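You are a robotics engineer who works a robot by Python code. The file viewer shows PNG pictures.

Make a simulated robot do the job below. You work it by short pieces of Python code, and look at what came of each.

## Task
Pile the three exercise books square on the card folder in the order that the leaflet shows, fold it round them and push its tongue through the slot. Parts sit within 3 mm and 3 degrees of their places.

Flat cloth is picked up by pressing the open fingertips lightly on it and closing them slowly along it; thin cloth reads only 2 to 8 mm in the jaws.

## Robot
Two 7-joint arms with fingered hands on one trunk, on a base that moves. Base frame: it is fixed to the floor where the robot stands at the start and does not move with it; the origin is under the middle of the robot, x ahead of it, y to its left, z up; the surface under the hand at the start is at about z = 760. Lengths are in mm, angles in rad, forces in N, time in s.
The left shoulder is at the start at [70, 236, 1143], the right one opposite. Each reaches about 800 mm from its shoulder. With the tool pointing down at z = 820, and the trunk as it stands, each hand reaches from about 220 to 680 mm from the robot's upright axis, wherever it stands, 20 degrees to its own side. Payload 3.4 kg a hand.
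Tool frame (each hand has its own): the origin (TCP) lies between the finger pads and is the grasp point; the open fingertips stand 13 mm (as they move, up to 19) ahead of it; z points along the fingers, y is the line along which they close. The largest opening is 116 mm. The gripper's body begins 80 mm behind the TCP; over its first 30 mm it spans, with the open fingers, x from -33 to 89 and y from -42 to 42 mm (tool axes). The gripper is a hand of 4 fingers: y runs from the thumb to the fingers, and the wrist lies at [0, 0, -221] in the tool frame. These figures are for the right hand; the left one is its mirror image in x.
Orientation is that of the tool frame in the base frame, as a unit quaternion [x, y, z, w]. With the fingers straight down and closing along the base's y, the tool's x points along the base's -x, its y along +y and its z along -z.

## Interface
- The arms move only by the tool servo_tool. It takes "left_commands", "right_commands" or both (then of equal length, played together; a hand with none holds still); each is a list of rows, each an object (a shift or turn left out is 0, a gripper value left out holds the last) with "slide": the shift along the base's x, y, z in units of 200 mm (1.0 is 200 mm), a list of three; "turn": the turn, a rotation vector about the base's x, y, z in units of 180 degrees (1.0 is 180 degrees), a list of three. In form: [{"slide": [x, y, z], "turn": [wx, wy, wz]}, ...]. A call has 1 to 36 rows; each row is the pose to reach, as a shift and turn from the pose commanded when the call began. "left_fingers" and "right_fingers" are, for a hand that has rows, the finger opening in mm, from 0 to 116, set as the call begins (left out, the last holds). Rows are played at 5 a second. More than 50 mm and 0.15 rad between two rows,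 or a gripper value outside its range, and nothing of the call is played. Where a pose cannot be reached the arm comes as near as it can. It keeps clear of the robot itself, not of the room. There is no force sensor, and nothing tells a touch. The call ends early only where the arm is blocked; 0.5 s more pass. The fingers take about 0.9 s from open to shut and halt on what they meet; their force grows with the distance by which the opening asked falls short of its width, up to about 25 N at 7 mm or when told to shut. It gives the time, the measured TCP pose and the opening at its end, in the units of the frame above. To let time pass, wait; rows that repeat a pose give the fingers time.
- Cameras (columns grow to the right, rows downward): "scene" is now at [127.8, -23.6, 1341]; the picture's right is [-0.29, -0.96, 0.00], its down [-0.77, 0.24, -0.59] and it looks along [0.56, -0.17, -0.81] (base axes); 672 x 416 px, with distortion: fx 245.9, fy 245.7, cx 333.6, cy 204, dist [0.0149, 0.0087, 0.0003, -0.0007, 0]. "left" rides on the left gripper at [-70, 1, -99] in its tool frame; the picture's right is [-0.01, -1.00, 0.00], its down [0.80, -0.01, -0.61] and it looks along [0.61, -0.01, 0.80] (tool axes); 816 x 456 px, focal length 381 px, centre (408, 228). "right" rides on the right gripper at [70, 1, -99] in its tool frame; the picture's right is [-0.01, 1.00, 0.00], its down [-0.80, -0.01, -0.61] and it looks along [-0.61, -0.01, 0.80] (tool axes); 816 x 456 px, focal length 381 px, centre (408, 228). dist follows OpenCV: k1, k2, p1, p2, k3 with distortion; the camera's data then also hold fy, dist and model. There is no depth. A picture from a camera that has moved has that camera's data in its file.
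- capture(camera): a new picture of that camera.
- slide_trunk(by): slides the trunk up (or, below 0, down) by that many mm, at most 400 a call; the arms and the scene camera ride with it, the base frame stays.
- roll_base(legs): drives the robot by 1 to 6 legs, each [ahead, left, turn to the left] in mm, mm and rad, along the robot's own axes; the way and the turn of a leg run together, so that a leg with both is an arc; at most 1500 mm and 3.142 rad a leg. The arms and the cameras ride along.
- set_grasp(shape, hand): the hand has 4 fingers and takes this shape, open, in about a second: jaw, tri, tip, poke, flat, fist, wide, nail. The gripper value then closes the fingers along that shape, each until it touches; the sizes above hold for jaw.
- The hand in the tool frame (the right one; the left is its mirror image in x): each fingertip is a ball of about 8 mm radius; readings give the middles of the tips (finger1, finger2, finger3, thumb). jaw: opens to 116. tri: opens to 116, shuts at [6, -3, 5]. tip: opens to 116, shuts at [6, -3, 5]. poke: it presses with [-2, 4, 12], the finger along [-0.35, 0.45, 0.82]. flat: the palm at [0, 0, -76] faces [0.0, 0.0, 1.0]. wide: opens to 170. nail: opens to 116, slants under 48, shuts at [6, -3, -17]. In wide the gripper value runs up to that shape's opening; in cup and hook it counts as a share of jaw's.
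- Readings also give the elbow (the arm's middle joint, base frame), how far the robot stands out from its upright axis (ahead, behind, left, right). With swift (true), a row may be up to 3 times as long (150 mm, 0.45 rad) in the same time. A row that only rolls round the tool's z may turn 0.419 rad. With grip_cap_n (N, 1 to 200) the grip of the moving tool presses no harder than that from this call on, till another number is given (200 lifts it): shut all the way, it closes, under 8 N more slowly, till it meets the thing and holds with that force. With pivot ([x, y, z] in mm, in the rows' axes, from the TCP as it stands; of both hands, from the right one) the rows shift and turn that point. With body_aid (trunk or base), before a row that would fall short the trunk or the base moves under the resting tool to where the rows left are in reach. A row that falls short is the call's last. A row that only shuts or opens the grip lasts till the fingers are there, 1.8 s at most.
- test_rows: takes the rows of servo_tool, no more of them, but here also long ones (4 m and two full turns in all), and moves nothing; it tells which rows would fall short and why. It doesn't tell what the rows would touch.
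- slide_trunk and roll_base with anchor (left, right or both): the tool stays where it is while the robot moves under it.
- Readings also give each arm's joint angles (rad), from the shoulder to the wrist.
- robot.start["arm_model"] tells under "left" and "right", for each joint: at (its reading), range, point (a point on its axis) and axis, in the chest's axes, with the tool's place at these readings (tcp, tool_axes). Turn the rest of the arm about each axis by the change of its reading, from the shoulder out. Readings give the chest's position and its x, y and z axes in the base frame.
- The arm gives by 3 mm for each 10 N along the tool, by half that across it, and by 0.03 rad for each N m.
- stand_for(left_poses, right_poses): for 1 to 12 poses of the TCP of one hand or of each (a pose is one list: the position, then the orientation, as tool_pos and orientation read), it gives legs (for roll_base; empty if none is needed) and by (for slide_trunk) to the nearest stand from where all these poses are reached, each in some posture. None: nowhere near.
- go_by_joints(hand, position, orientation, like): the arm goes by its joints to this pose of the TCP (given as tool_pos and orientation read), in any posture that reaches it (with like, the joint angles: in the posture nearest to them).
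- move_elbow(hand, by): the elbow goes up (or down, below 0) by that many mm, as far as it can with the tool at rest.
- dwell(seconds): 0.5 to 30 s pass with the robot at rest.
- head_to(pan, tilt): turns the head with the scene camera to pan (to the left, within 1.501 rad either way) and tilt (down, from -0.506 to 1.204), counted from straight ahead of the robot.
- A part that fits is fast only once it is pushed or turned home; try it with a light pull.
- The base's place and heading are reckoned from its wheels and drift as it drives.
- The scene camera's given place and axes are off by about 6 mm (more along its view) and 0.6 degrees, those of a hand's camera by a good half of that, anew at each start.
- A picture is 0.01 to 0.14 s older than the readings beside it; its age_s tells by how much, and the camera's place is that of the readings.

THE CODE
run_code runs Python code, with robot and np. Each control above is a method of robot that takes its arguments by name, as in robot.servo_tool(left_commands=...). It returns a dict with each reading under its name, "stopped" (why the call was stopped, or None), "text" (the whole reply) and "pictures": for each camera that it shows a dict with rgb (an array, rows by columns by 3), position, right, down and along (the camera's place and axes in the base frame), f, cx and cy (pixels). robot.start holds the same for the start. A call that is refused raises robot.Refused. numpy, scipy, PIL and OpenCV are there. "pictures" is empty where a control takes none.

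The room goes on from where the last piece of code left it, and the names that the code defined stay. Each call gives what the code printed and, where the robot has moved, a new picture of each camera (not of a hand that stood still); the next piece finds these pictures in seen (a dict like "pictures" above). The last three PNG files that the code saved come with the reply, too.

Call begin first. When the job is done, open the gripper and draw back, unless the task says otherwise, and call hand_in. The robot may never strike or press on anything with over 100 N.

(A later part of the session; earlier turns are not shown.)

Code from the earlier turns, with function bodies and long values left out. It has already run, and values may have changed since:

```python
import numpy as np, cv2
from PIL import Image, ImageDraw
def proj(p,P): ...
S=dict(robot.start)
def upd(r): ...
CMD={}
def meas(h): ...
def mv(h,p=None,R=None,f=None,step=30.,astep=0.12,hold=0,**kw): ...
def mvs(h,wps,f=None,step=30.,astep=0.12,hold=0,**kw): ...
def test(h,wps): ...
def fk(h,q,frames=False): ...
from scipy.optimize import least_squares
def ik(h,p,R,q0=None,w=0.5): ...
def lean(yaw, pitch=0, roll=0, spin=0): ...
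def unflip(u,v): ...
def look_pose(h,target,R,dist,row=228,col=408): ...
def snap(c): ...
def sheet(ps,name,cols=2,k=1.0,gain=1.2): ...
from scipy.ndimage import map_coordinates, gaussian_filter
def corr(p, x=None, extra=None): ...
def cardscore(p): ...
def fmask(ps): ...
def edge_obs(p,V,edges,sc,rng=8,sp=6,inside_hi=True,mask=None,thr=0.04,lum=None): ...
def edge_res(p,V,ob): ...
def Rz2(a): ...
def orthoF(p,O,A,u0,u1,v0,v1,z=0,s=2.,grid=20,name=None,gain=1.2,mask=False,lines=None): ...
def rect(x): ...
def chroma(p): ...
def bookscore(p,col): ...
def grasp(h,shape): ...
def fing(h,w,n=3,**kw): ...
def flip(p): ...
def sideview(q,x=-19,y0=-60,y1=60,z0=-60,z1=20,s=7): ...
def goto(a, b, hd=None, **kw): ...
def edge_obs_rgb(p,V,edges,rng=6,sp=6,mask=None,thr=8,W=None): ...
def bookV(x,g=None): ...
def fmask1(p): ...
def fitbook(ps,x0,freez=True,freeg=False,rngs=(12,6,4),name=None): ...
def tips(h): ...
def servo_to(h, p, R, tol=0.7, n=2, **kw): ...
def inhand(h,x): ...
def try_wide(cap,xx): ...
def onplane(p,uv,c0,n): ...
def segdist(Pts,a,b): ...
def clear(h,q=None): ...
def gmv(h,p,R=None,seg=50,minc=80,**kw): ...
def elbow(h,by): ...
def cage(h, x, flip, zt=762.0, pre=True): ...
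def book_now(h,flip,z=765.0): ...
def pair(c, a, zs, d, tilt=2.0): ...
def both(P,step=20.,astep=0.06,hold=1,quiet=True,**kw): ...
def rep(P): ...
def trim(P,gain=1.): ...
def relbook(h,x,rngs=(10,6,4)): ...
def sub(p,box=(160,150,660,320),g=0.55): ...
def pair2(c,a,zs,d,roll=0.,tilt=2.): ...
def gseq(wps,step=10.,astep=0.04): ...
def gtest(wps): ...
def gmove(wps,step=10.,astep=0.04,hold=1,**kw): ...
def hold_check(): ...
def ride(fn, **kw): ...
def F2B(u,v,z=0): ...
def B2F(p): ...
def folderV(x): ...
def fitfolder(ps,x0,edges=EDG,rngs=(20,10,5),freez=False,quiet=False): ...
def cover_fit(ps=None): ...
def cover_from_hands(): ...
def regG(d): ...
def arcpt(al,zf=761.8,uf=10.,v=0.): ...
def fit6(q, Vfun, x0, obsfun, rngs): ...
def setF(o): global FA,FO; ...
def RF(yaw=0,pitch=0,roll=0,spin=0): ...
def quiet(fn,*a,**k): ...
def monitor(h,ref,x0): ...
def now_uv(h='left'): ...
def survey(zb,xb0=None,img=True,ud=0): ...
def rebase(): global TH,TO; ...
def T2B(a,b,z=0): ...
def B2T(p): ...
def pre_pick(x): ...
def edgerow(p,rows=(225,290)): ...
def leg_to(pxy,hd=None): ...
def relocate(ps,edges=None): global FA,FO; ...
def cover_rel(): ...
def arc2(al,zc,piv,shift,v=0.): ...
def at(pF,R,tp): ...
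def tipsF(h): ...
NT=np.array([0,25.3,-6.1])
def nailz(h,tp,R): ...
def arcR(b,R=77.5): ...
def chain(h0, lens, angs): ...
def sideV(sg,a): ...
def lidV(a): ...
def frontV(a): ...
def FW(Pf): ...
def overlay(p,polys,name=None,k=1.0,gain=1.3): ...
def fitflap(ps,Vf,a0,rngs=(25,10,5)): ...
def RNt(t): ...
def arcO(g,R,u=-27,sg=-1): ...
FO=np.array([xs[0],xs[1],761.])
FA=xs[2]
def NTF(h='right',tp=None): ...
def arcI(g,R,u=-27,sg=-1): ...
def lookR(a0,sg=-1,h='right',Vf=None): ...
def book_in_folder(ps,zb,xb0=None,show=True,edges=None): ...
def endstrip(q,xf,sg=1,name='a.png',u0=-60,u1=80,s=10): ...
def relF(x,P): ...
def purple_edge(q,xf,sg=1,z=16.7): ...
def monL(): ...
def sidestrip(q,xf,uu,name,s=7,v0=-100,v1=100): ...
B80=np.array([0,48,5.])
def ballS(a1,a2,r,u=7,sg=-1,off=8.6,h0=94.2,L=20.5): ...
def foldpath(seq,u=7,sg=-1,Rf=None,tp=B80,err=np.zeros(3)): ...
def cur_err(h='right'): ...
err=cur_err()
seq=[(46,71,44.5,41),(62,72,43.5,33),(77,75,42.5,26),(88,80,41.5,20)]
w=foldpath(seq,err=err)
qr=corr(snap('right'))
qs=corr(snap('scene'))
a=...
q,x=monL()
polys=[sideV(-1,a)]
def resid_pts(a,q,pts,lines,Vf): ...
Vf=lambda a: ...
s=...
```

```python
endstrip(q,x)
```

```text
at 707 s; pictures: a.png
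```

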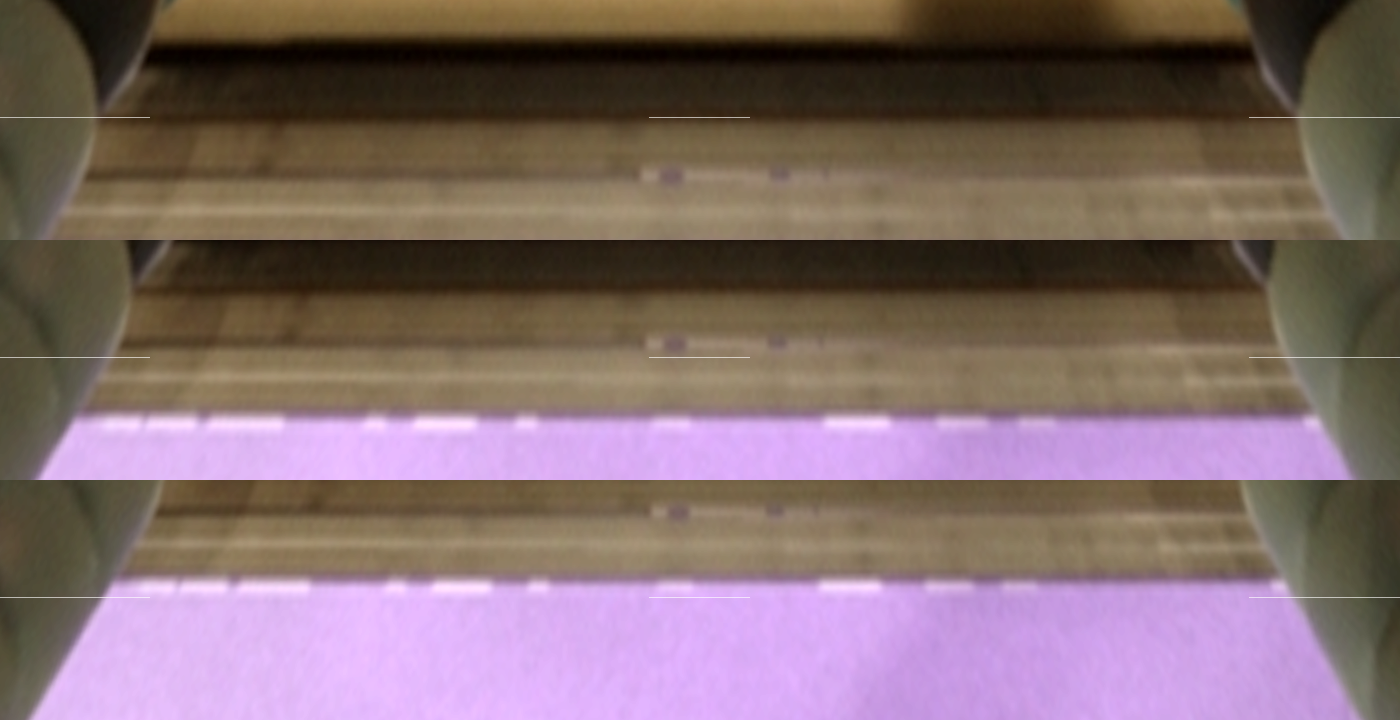

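```python
err=cur_err()
seq=[(42,110,52,23),(34,98,50,28),(20,86,48,34),(6,74,48,40),(0,62,48,45)]
w=foldpath(seq,err=err); print(test('right',w))
mvs('right',w,step=5,astep=0.05,hold=2)
print(tipsF('right')[:2])
a=lookR([8.,80.]); q,x=monL(); print(purple_edge(q,x))
```

```text
every row is in reach
right fingertips at the last pose, as now bent (base frame): [[503.0, -63.0, 799.0], [472.0, -41.0, 799.0], [512.0, 14.0, 867.0], [542.0, -7.0, 867.0]]
right at [506.7 -27.9 836.7] err [-1.2 -1.3  0.3] rot err [ 0.1 -0.1 -0.1] w 80.0 t 713.1
[[  27.959 -144.913   38.031]
 [ -10.044 -146.26    38.448]]
angles [41.3 67.2] [0.11, 0.65] [10, 10] edge [ 72.8 -90.5  70.5]
(np.float64(1.94), np.float64(-0.36))
at 713 s; pictures: scene, right, left, a.png, b.png
```

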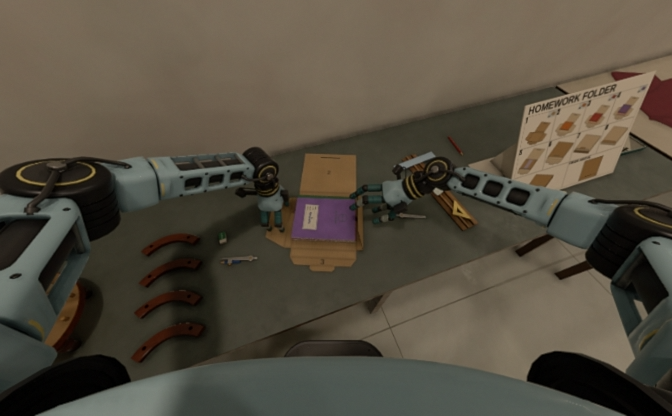

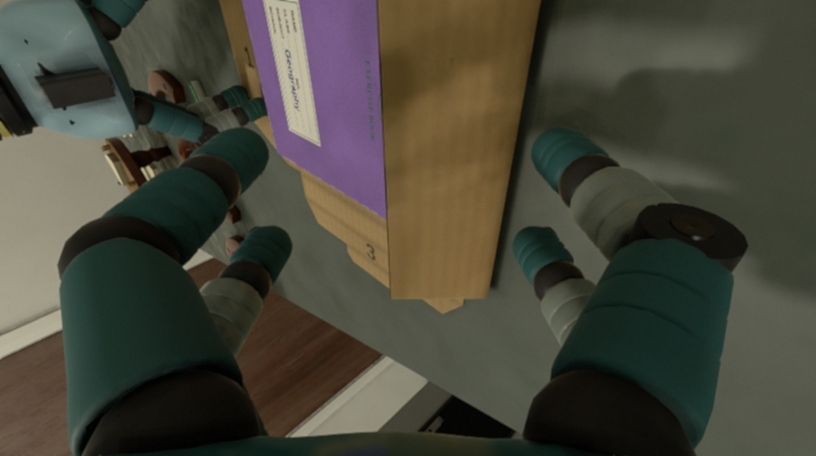

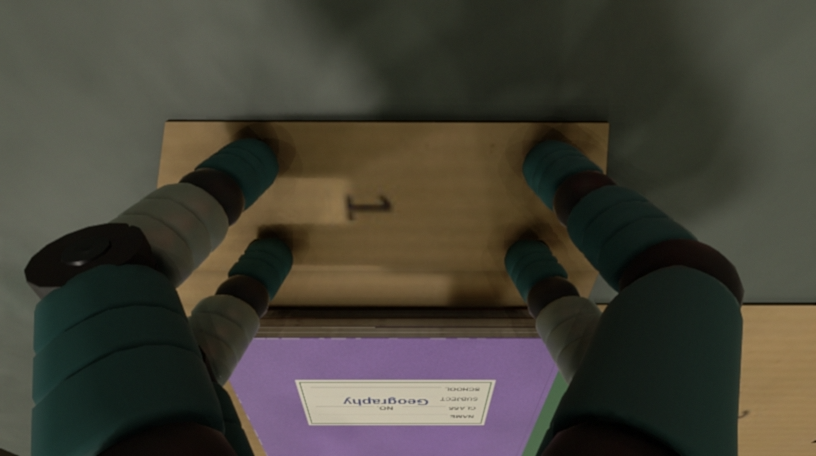

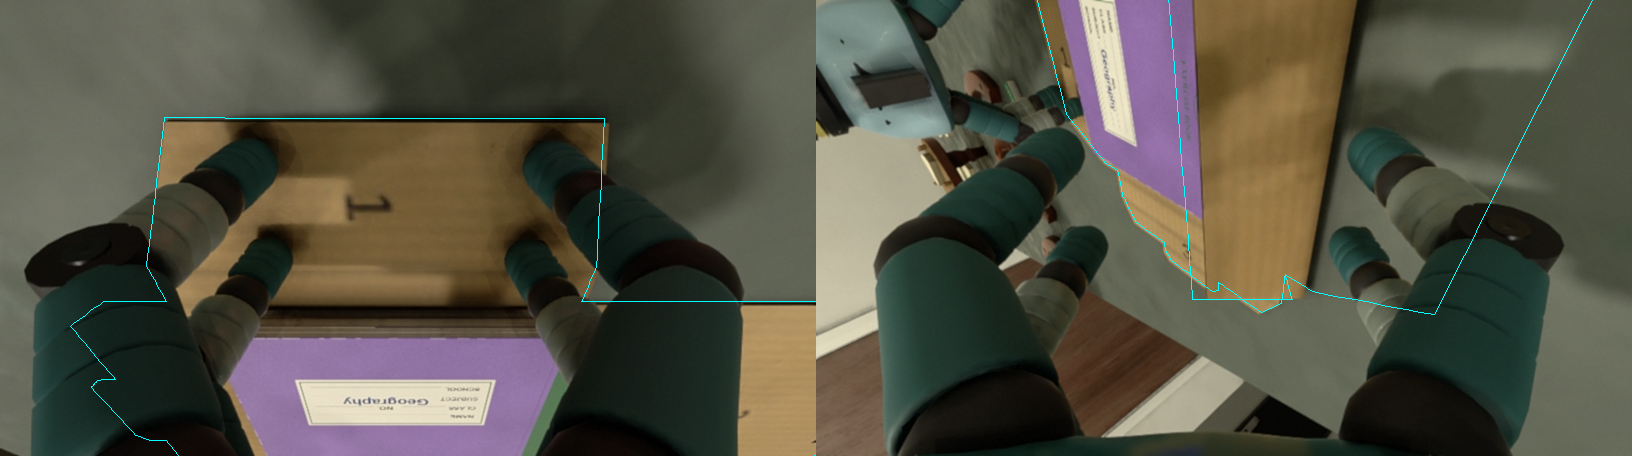

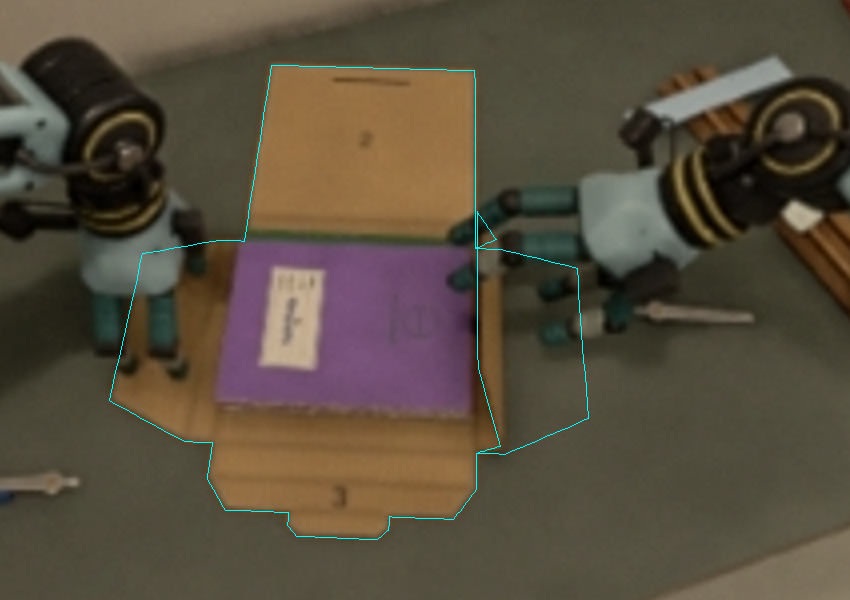

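```python
qr=corr(snap('right'))
s=least_squares(resid_pts,[25.,80],args=(qr,[(3,(392,298)),(4,(488,298))],[((1,4),[(540,0),(510,170)]),((2,3),[(377,0),(386,200)])],Vf)); print(s.x,s.fun.round(1),Vf(s.x))
print(S['left_gripper_width'],S['left_fingertips'],tipsF('left'))
```

```text
[22.157 85.713] [-1.  -0.8 -1.3 -1.  -0.4 -0.7  0.9  0.7] [[  88.6    -94.2      0.   ]
 [  88.6   -113.186    7.731]
 [  72.8    -94.744   64.932]
 [ -58.6    -94.744   64.932]
 [ -88.6   -113.186    7.731]
 [ -88.6    -94.2      0.   ]]
74.5 [[-18.7, 44.2, 5.2], [19.7, 46.2, 4.9], [19.2, -44.9, 5.0], [-19.3, -43.4, 4.5]] [[-33.094 163.138   9.   ]
 [-35.286 124.748   9.3  ]
 [ 55.815 124.791   9.2  ]
 [ 54.508 163.298   9.7  ]]
at 713 s; pictures: none, as the robot has not moved
```

```python
err=cur_err()
def wpB(pts,u=7,sg=-1,Rf=None,tp=B80,err=np.zeros(3)):
    Rf=Rf or RNt; out=[]
    for s_,z_,t in pts:
        p,R=at((u,sg*s_,z_),Rf(t),tp); out.append((p+err,R))
    return out
w=wpB([(136,20,45),(128,10,45)],u=3,err=err); mvs('right',w,step=5,hold=1,quiet=True)
print(tipsF('right')[:2]); err=cur_err()
w=wpB([(122.5,9,45),(120,11.5,45),(116,14,45),(111,16,45),(106.5,16,45)],u=3,err=err); mvs('right',w,step=2,hold=2,quiet=True)
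print(tipsF('right')[:2]); q,x=monL(); print(purple_edge(q,x),x)
a=lookR([75.,86.])
```

```text
[[  21.385 -127.717    8.731]
 [ -16.617 -129.064    9.148]]
[[  20.756 -113.619   16.801]
 [ -16.728 -111.053   17.023]]
(np.float64(1.91), np.float64(-0.34)) [567.667  69.814  -0.624 762.573]
angles [36.1 97.4] [0.35, 0.66] [64, 12] edge [ 72.8 -69.4  55.7]
at 719 s; pictures: scene, right, a.png, b.png
```

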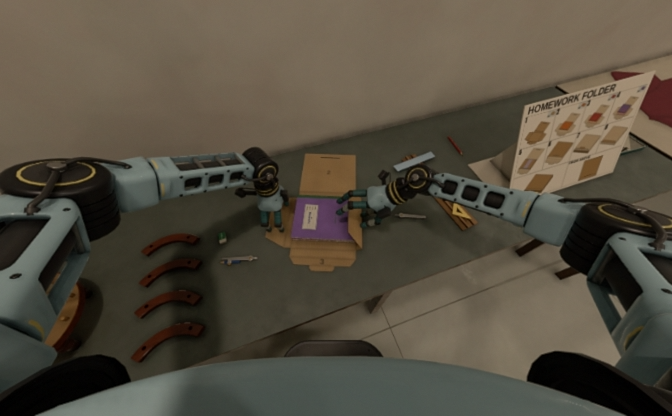

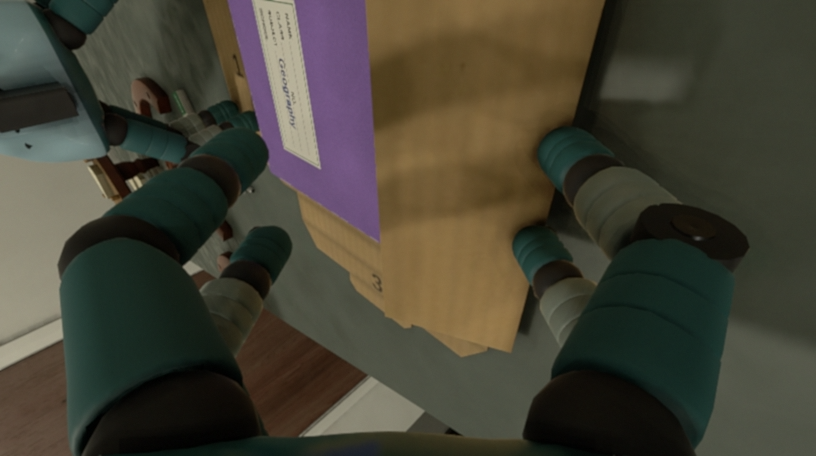

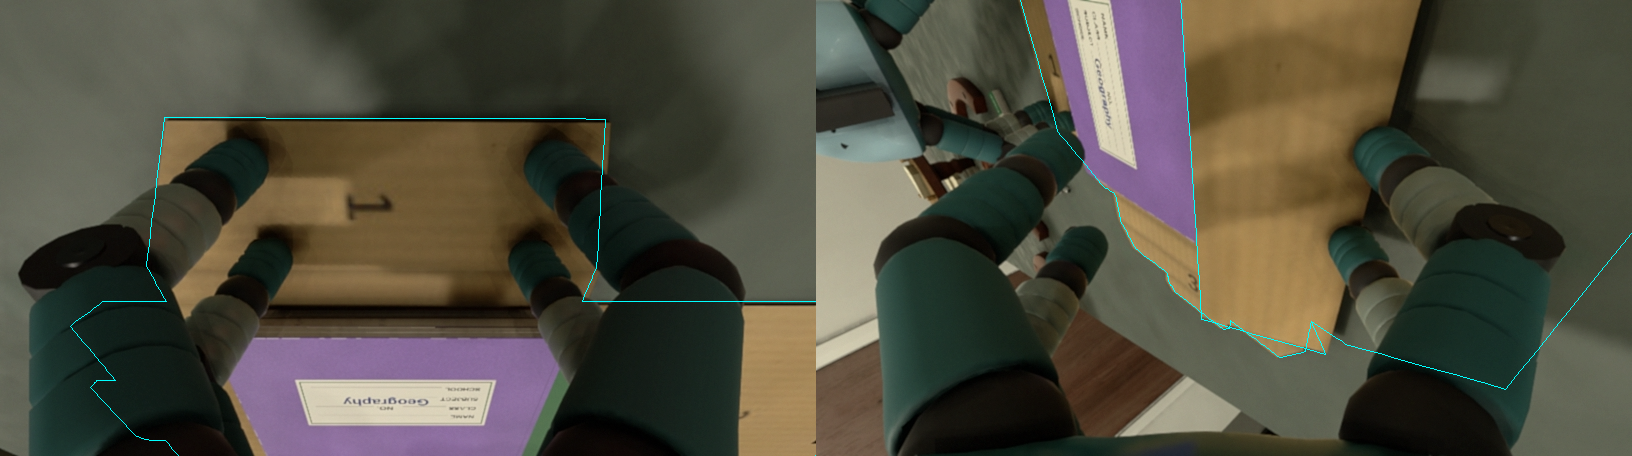

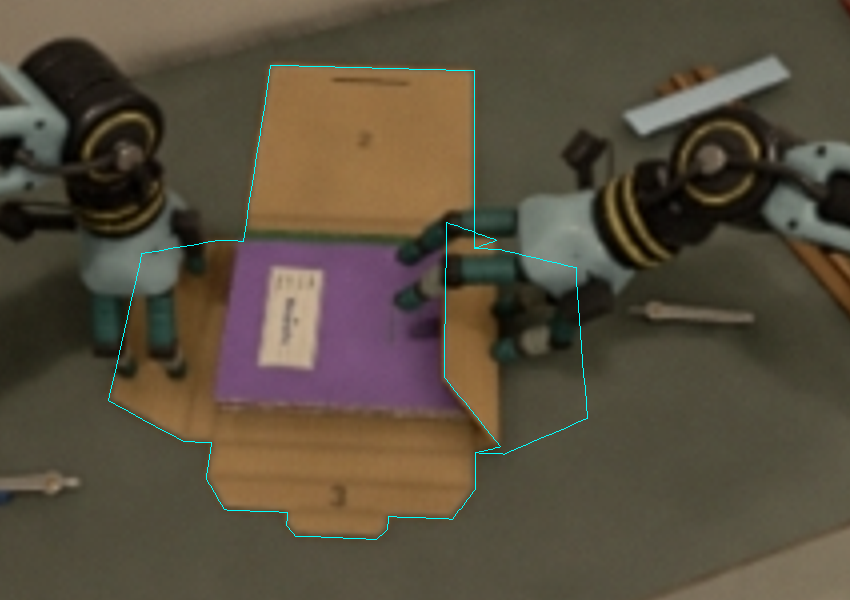

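```python
w=wpB([(118,18,45),(130,14,45),(130,9,45)],u=3,err=err); mvs('right',w,step=3,hold=2,quiet=True)
print(tipsF('right')[:2])
qr=corr(snap('right')); a=fitflap([qr],Vf,[22.,86.],rngs=(12,6,4))
xr=fitfolder([qr],[FO[0],FO[1],FA,761],rngs=(8,5,4),freez=True,edges=[(i,i+1) for i in range(4,15)]); print(relF(xr,tips('right'))[:2])
overlay(qr,[sideV(-1,a)],'a.png',k=2)
```

```text
[[  22.301 -131.09    11.55 ]
 [ -16.198 -130.735   10.131]]
angles [23.6 86.1] [0.58] [83] edge [ 72.8 -92.7  64.8]
code18:56: RuntimeWarning: invalid value encountered in divide
  t=b-a;t/=np.linalg.norm(t,axis=1,keepdims=True)
folder [566.354  74.391] -36.35 761.32 [0.09] [28]
[[  26.558 -133.572   11.232]
 [ -11.942 -133.649    9.814]]
at 721 s; pictures: scene, right, a.png
```

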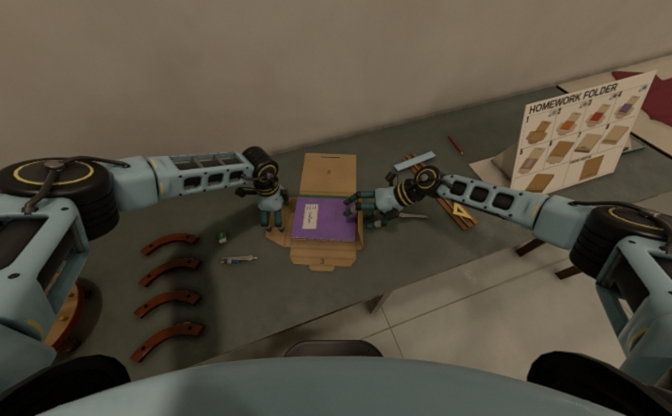

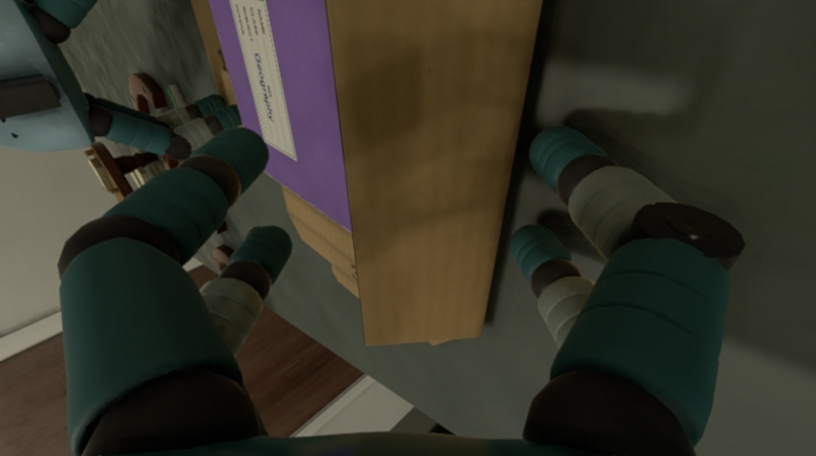

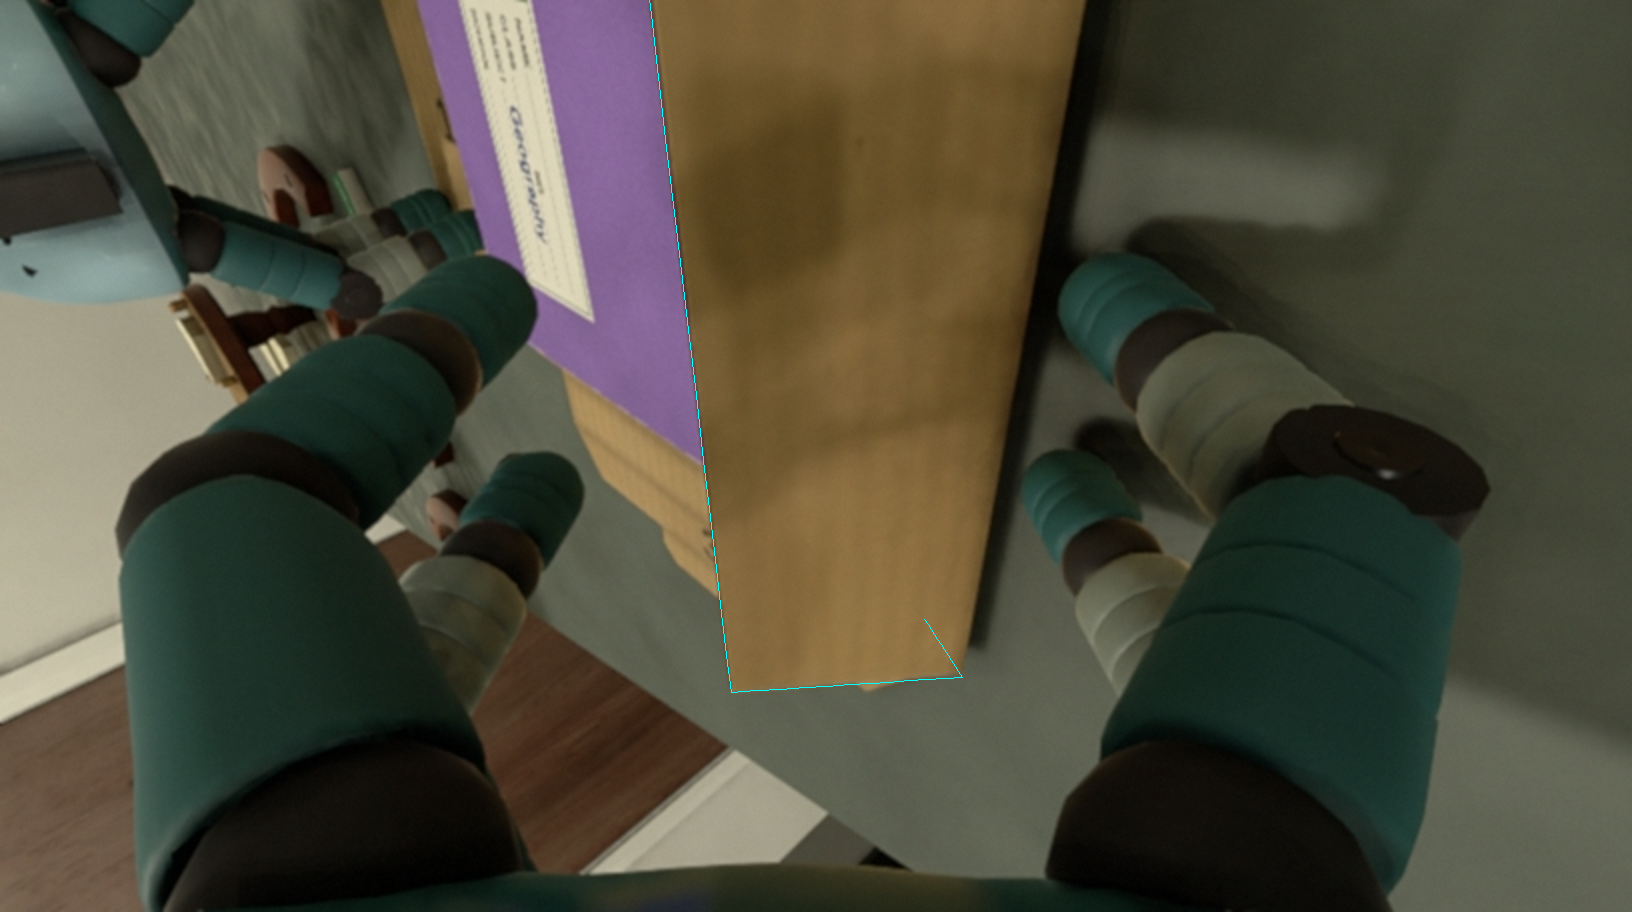

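```python
mv('right',CMD['right'][0]+[0,0,-4.2],None,step=2,hold=1,quiet=True); t0=tipsF('right')[:2].mean(0); print(t0)
c0=CMD['right'][0].copy()
def relmove(pts,c0,t0,sg=-1): return [(c0+Rz2(FA)@np.array([0,sg*s_-t0[1],z_-t0[2]]),None) for s_,z_ in pts]
t0[2]=6.8
mvs('right',relmove([(123,6.8),(119.5,7),(118.5,8.6),(117,10.4),(115,12.3),(112.5,14.2)],c0,t0),step=1.5,hold=1,quiet=True)
print(tipsF('right')[:2])
qr=corr(snap('right')); a=fitflap([qr],Vf,[50.,86.],rngs=(25,10,4))
overlay(qr,[sideV(-1,a)],'a.png',k=1)
```

```text
[   3.444 -129.011    8.698]
[[  21.058 -117.162   14.492]
 [ -16.944 -117.549   13.592]]
angles [38.9 85.4] [0.15] [72] edge [ 72.8 -76.2  62.5]
at 727 s; pictures: scene, right, a.png
```

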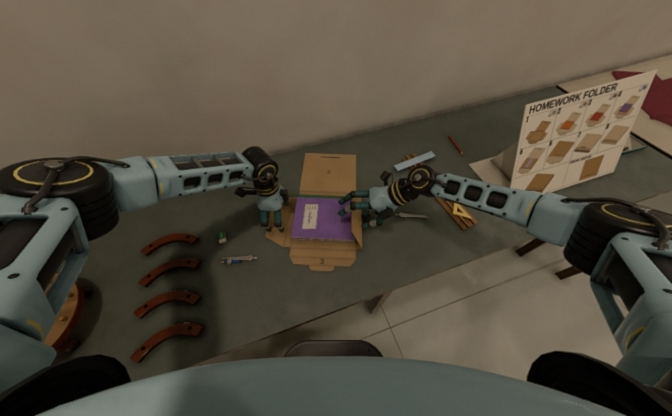

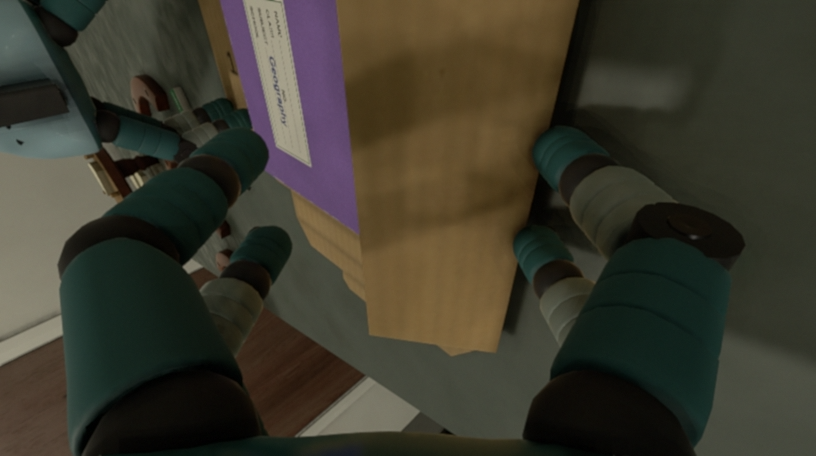

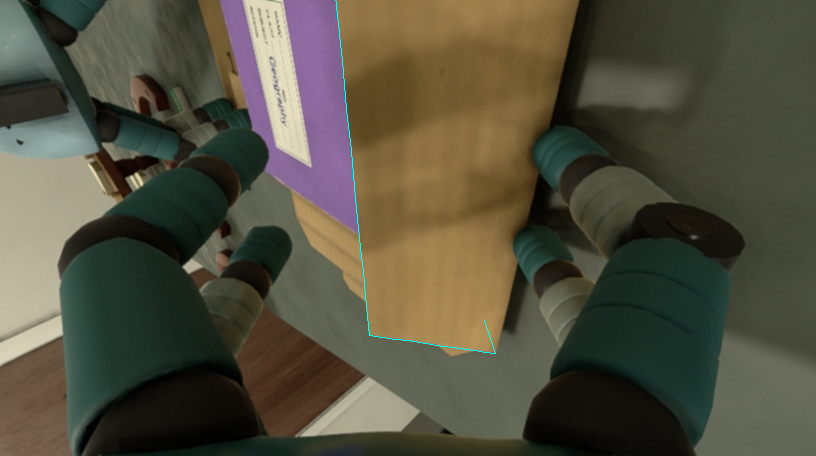

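```python
mvs('right',relmove([(110.6,16),(108.4,17.5),(103.6,19)],c0,t0),step=1.5,hold=1,quiet=True)
print(tipsF('right')[:2])
qr=corr(snap('right')); a=fitflap([qr],Vf,[68.,86.],rngs=(25,10,4))
overlay(qr,[sideV(-1,a)],'a.png',k=1); q,x=monL(); print(purple_edge(q,x),x)
```

```text
[[  21.034 -105.785   18.812]
 [ -16.965 -105.382   18.663]]
angles [52.7 83.3] [0.19] [56] edge [ 72.8 -63.4  58. ]
(np.float64(1.93), np.float64(-0.31)) [567.671  70.032  -0.625 762.578]
at 729 s; pictures: scene, right, a.png
```

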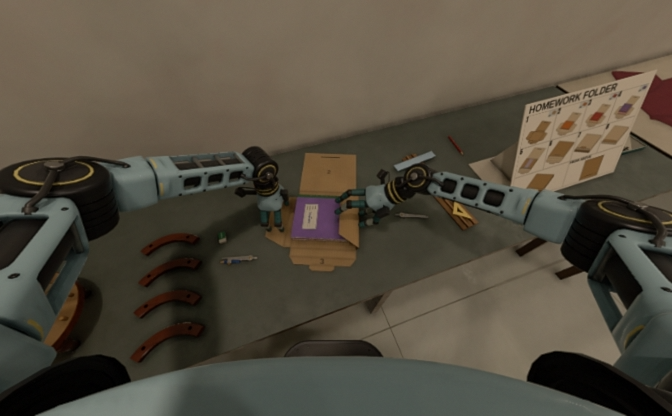

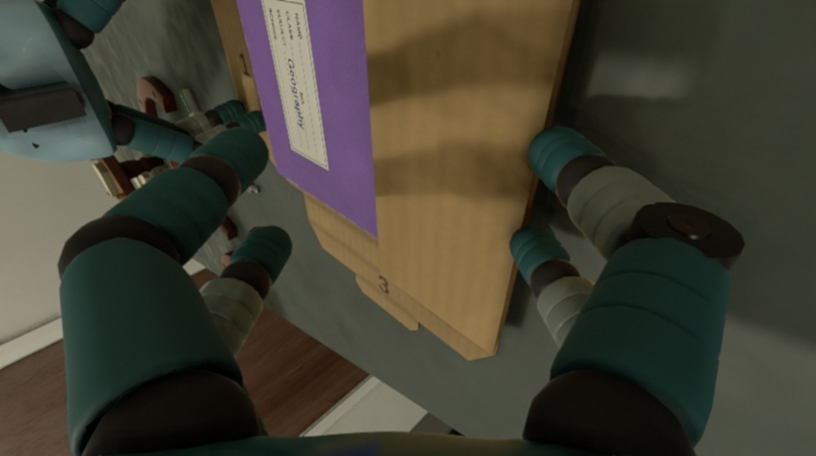

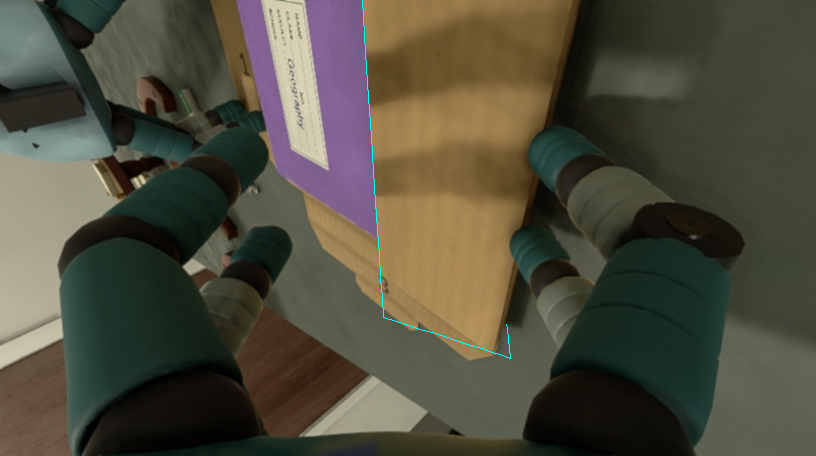

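```python
from scipy.ndimage import map_coordinates
from scipy.optimize import minimize
def gradim(q,sig=1.0):
    L=np.log(q['rgb'].astype(float)+8)
    gx=np.stack([gaussian_filter(L[...,c],sig,order=(0,1)) for c in range(3)],-1); gy=np.stack([gaussian_filter(L[...,c],sig,order=(1,0)) for c in range(3)],-1)
    return gx,gy,fmask1(q)
def escore(q,G,V,E,n=24):
    gx,gy,m=G; tot=0
    for i,j in E:
        t=np.linspace(0.03,0.97,n+1)[:,None]; P=proj(q,V[i]*(1-t)+V[j]*t); mid=(P[1:]+P[:-1])/2; d=P[1:]-P[:-1]; l=np.linalg.norm(d,axis=1)+1e-9
        ok=(mid[:,0]>2)&(mid[:,0]<gx.shape[1]-3)&(mid[:,1]>2)&(mid[:,1]<gx.shape[0]-3)&(l<200)
        if not ok.any(): continue
        mid,d,l=mid[ok],d[ok],l[ok]; nn=np.c_[-d[:,1],d[:,0]]/l[:,None]
        g=np.stack([map_coordinates(gx[...,c],[mid[:,1],mid[:,0]],order=1)*nn[:,0]+map_coordinates(gy[...,c],[mid[:,1],mid[:,0]],order=1)*nn[:,1] for c in range(3)],-1)
        g=np.linalg.norm(g,axis=1); 
        if m is not None: g=g*(m[mid[:,1].astype(int),mid[:,0].astype(int)]==0)
        tot+=np.sum(g/(g+0.04))
    return tot
def gfit(ps,Vf,E,ranges,step=3.):
    Gs=[gradim(q,2.0 if q['cam']!='scene' else 1.0) for q in ps]
    import itertools
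    cand=list(itertools.product(*[np.arange(lo,hi+.1,step) for lo,hi in ranges]))
    sc=np.array([sum(escore(q,G,FW(Vf(a)),E,12) for q,G in zip(ps,Gs)) for a in cand])
    Gs=[gradim(q,1.2 if q['cam']!='scene' else 0.8) for q in ps]; best=None
    for k in np.argsort(-sc)[:5]:
        x0=np.array(cand[k]); r=minimize(lambda a:-sum(escore(q,G,FW(Vf(a)),E) for q,G in zip(ps,Gs)),x0,method='Nelder-Mead',options=dict(xatol=.2,fatol=.05,initial_simplex=np.r_[[x0],x0+np.eye(len(x0))*2]))
        if best is None or r.fun<best.fun: best=r
    print('angles',best.x.round(1),'score',round(-best.fun,1)); return best.x
m_=fmask1(qr); print(m_.dtype,m_.mean())
ES=[(1,2),(2,3),(3,4),(1,4)]
a=gfit([qr],Vf,ES,[(40,100),(70,100)])
s=least_squares(resid_pts,[70.,85],args=(qr,[(3,(379,268)),(4,(495,354))],[((1,4),[(572,0),(548,110)]),((2,3),[(363,0),(375,200)])],Vf)); print(s.x,s.fun.round(1))
overlay(qr,[sideV(-1,a)],'a.png',k=1)
```

```text
uint8 0.22026305039559685
angles [75.3 83.6] score 36.5
[75.528 84.796] [ 2.4  4.9 -2.  -1.  -1.1 -1.3  1.1  1.8]
at 729 s; pictures: a.png
```

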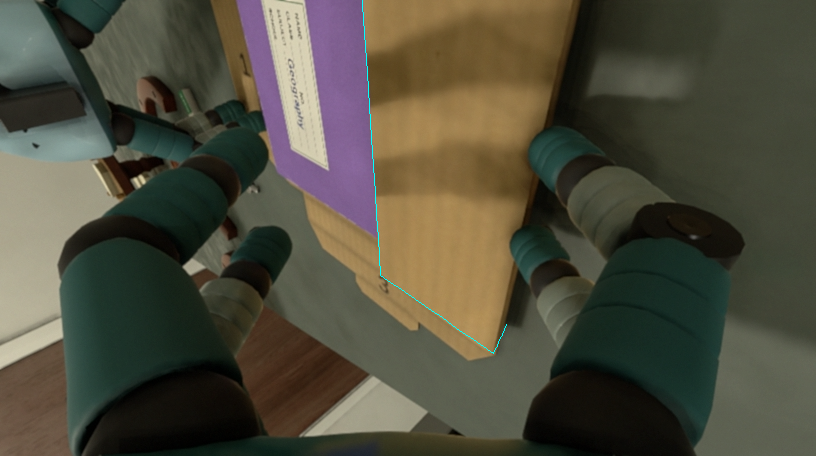

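```python
for s_ in (99.5,96.8):
    mvs('right',relmove([(s_,18.8)],c0,t0),step=1.5,hold=1,quiet=True)
    qr=corr(snap('right')); a=gfit([qr],Vf,ES,[(70,106),(72,96)]); q,x=monL(); print(tipsF('right')[:2].mean(0),purple_edge(q,x))
    if a[0]>95: break
overlay(qr,[sideV(-1,a)],'a.png',k=1)
```

```text
angles [67.7 94.2] score 38.0
[   4.146 -103.921   15.593] (np.float64(1.93), np.float64(-0.31))
angles [98.  81.8] score 36.3
[  1.295 -99.013  18.675] (np.float64(1.93), np.float64(-0.31))
at 731 s; pictures: scene, right, a.png
```

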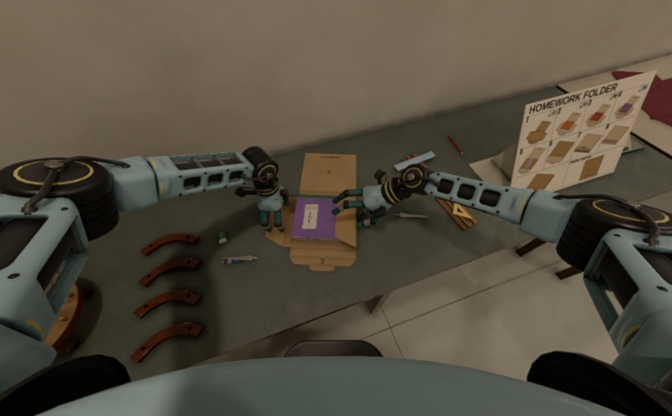

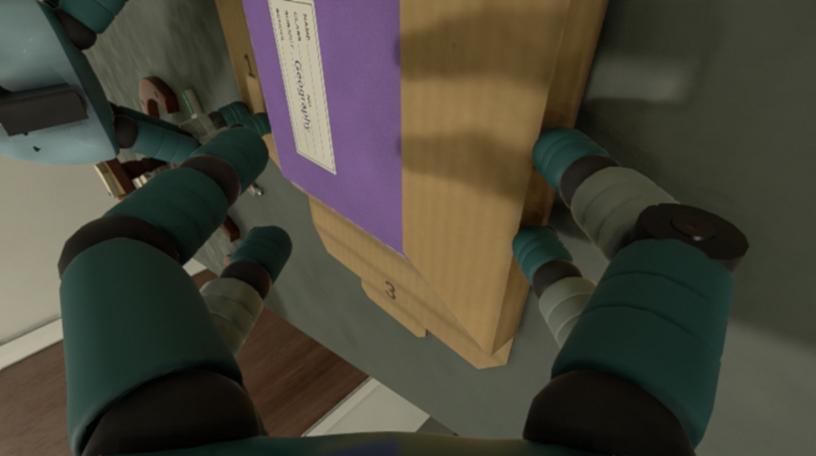

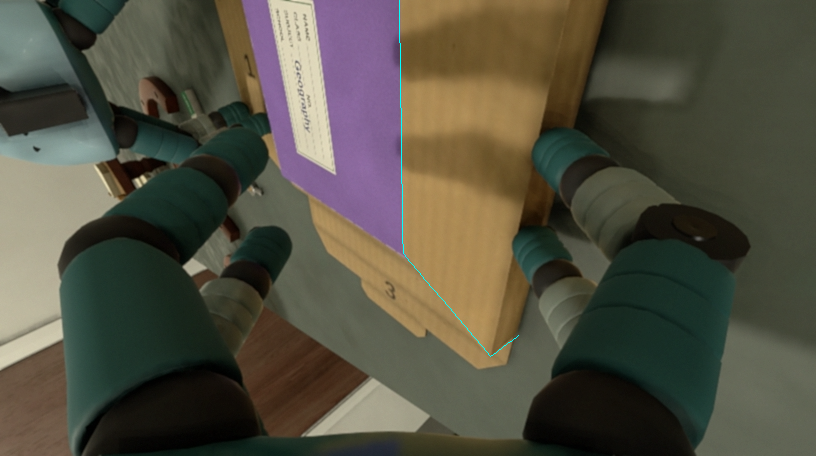

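```python
upd(robot.dwell(seconds=8))
q,x=monL(); print(purple_edge(q,x))
mvs('right',relmove([(104,18),(112,16),(122,16),(132,24)],c0,t0),step=3,hold=3,quiet=True)
qr=corr(snap('right')); a=gfit([qr],Vf,ES,[(45,96),(72,96)]); q,x=monL(); print(tipsF('right')[:2].mean(0),purple_edge(q,x))
upd(robot.dwell(seconds=10))
qr=corr(snap('right')); a=gfit([qr],Vf,ES,[(45,96),(72,96)]); print(Vf(a))
overlay(qr,[sideV(-1,a)],'a.png',k=1)
```

```text
code18:56: RuntimeWarning: invalid value encountered in divide
  t=b-a;t/=np.linalg.norm(t,axis=1,keepdims=True)
(np.float64(2.22), np.float64(-0.32))
angles [76.5 78.5] score 43.6
code18:56: RuntimeWarning: invalid value encountered in divide
  t=b-a;t/=np.linalg.norm(t,axis=1,keepdims=True)
[   3.054 -132.642   23.032] (np.float64(2.22), np.float64(-0.32))
angles [77.8 78.3] score 43.6
[[ 88.6   -94.2     0.   ]
 [ 88.6   -98.549  20.033]
 [ 72.8   -43.644  44.476]
 [-58.6   -43.644  44.476]
 [-88.6   -98.549  20.033]
 [-88.6   -94.2     0.   ]]
at 753 s; pictures: scene, right, a.png
```

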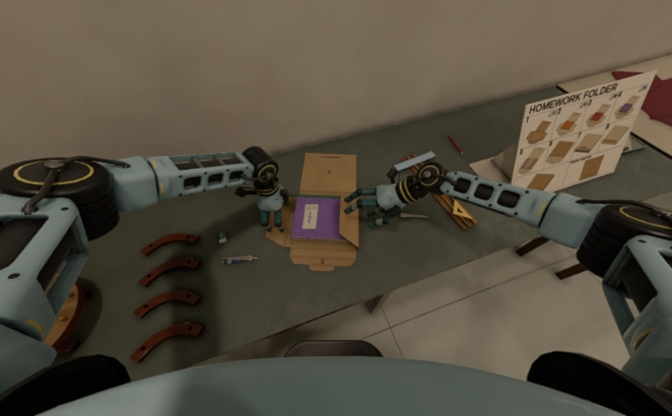

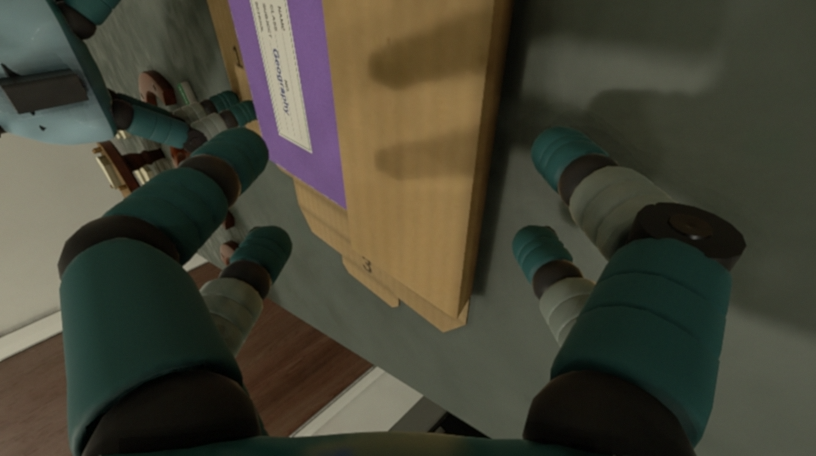

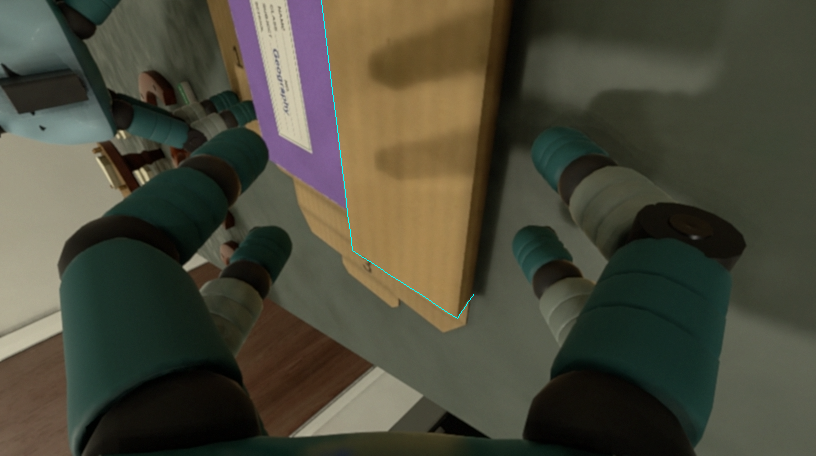

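```python
mv('left',CMD['left'][0]+[0,0,30],None,step=8,quiet=True)
mvs('right',[at((3,-150,60),RNt(40),B80),(F2B(-40,-130,130),RNt(0))],step=20,quiet=True)
mvs('right',[(F2B(-90,-60,120),RF(0,0,0,90))],step=20,astep=0.14)
print(np.round(S['right_joint angles'],2),S['right_elbow'],[ (j['range']) for j in robot.start['arm_model']['right']['joints']] if 'joints' in robot.start['arm_model']['right'] else robot.start['arm_model']['right'])
for sp in (0,10):
    print(sp,test('right',[(F2B(-104,0,80),RF(0,0,0,sp)),(F2B(-104,0,12),RF(0,0,0,sp))]))
print(RF(0,0,11,180).as_matrix().round(2)); print((Rz2(FA).T@RF(0,0,11,180).as_matrix()).round(2)); print((Rz2(FA).T@RF(0,0,-11,0).as_matrix()).round(2))
```

```text
right at [457.1  75.1 881.2] err [-1.8  0.8  0.2] rot err [ 0.   0.  -0.4] w 80.6 t 760.3
[ 1.48  0.42 -1.82  1.84 -1.73  1.32  1.51] [244.6, -130.3, 1184.0] {'at': [1.28456, 1.00496, -0.90984, 1.84481, -1.61443, 2.01044, 2.34956], 'range': [[-1.15192, 2.96706], [-0.40143, 2.56563], [-2.56563, 2.56563], [0.03491, 2.51327], [-2.86234, 2.86234], [-2.00713, 2.00713], [-3.00197, 3.00197]], 'point': [[66.4, -168.4, 0.4], [66.4, -235.3, 0.5], [108.6, -304.5, -11.8], [230.4, -454.0, -28.7], [313.3, -412.2, 11.9], [445.7, -281.0, 100.3], [446.0, -281.0, 45.3]], 'axis': [[0.0, -1.0, 0.0007], [-0.2792, -0.0007, -0.9602], [0.5148, -0.8442, -0.1491], [-0.2771, -0.3285, 0.903], [0.6417, 0.6361, 0.4284], [-0.7023, 0.7118, -0.0049], [0.0056, -0.0013, -1.0]], 'slides': [False, False, False, False, False, False, False], 'tcp': [447.0, -281.3, -121.1], 'tool_axes': [[-1.0, 0.0001, -0.0056], [0.0001, 1.0, -0.0013], [0.0056, -0.0013, -1.0]]}
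0 every row is in reach
right fingertips at the last pose, as now bent (base frame): [[493.0, 181.0, 768.0], [524.0, 158.0, 768.0], [468.0, 80.0, 768.0], [438.0, 102.0, 768.0]]
10 every row is in reach
right fingertips at the last pose, as now bent (base frame): [[484.0, 182.0, 768.0], [518.0, 165.0, 768.0], [477.0, 79.0, 768.0], [443.0, 95.0, 768.0]]
[[ 0.81 -0.57  0.11]
 [-0.58 -0.8   0.15]
 [-0.   -0.19 -0.98]]
[[ 1.   -0.    0.  ]
 [-0.   -0.98  0.19]
 [-0.   -0.19 -0.98]]
[[-1.    0.   -0.  ]
 [ 0.    0.98 -0.19]
 [-0.   -0.19 -0.98]]
at 760 s; pictures: scene, right, left
```

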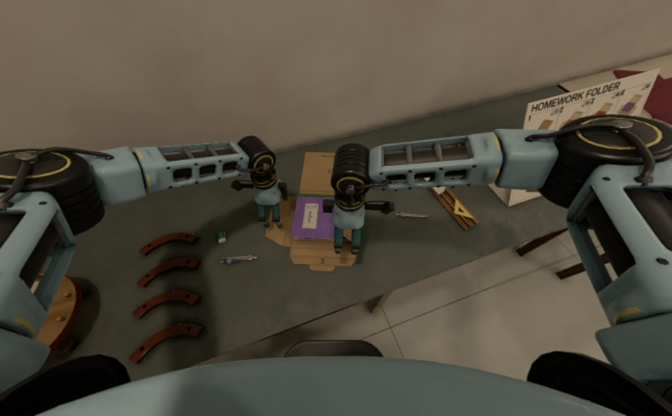

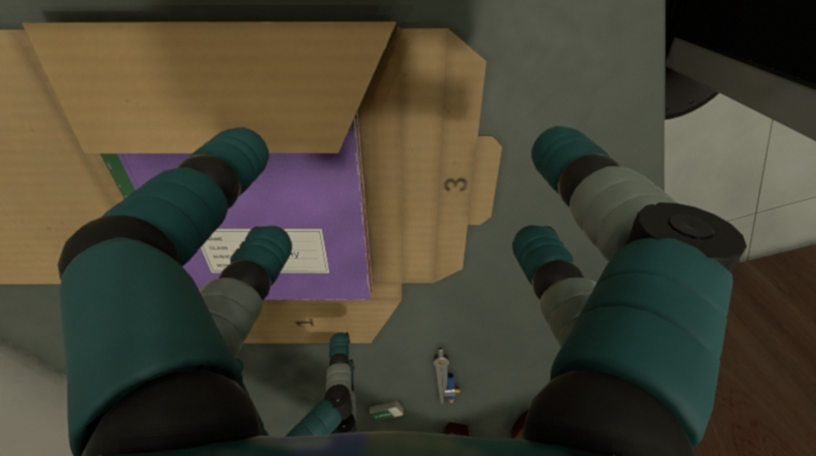

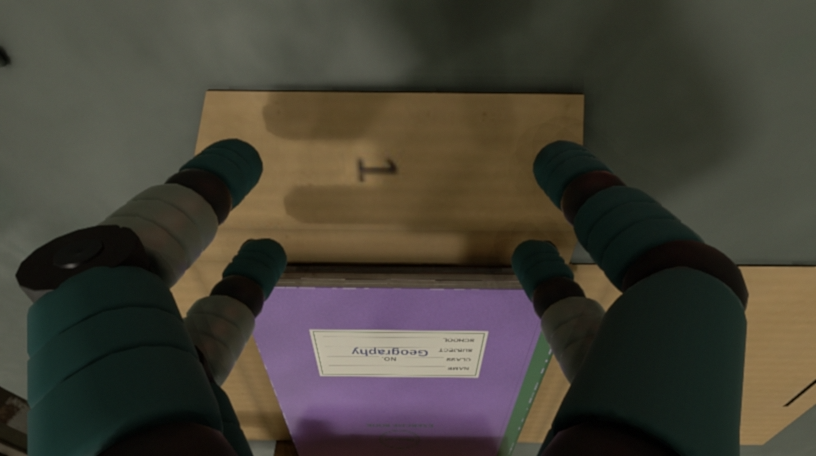

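```python
mvs('right',[(F2B(-106,0,80),RF(0,0,0,0)),(F2B(-106,0,30),RF(0,0,0,0))],f=100,step=20,astep=0.14,hold=1)
servo_to('right',F2B(-106,0,20),RF(0,0,0,0),step=8,n=1)
def LNt(t): return RF(0,0,-t,0)
mvs('left',[(F2B(11,150,90),RF(90)),(F2B(7,160,90),LNt(11))],step=20,astep=0.14)
grasp('left','nail'); fing('left',40,n=4)
print(test('left',[at((7,183,20),LNt(11),NT),at((7,183,-2),LNt(11),NT),at(arcO(40,60,7,1),LNt(45),NT),at(arcO(80,60,7,1),LNt(60),NT)]))
qR=corr(snap('right')); qL=corr(snap('left'))
E3=[(i,i+1) for i in range(0,16)]+[(21,22),(22,23),(23,0)]
xs=[fitfolder([q],[FO[0],FO[1],FA,761],rngs=(8,5,4),freez=True,edges=E3) for q in (qL,qR)]
sheet([qL,qR],'a.png')
```

```text
right at [480.1 132.5 790.2] err [-0.8  0.1 -0.8] rot err [-0.   0.4 -0.3] w 100.4 t 764.2
right at [479.6 131.3 779.6] err [-1.3 -1.1 -1.4] [-0.    0.36 -0.29] w 100.4
left at [665.4 199.3 848.3] err [-0.7  2.9 -2.7] rot err [ 0.2  0.2 -0.4] w 81.1 t 769.9
nail 115.9 [[-18.5, 66.6, 5.7], [19.5, 65.9, 5.1], [18.6, -65.4, 4.3], [-18.6, -66.3, 5.0]] [665.3, 199.1, 848.2]
40 -> 39.5 [[-18.8, 26.1, -16.3], [19.1, 26.3, -16.6], [19.0, -26.0, -16.3], [-19.7, -25.9, -15.5]] [665.3, 199.1, 848.2]
every row is in reach
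left fingertips at the last pose, as now bent (base frame): [[667.0, 165.0, 822.0], [636.0, 188.0, 822.0], [621.0, 166.0, 867.0], [652.0, 144.0, 867.0]]
folder [565.432  69.611] -35.83 761.03 [0.1] [69]
folder [568.337  69.897] -35.89 761.12 [0.18] [168]
at 773 s; pictures: scene, right, left, a.png
```

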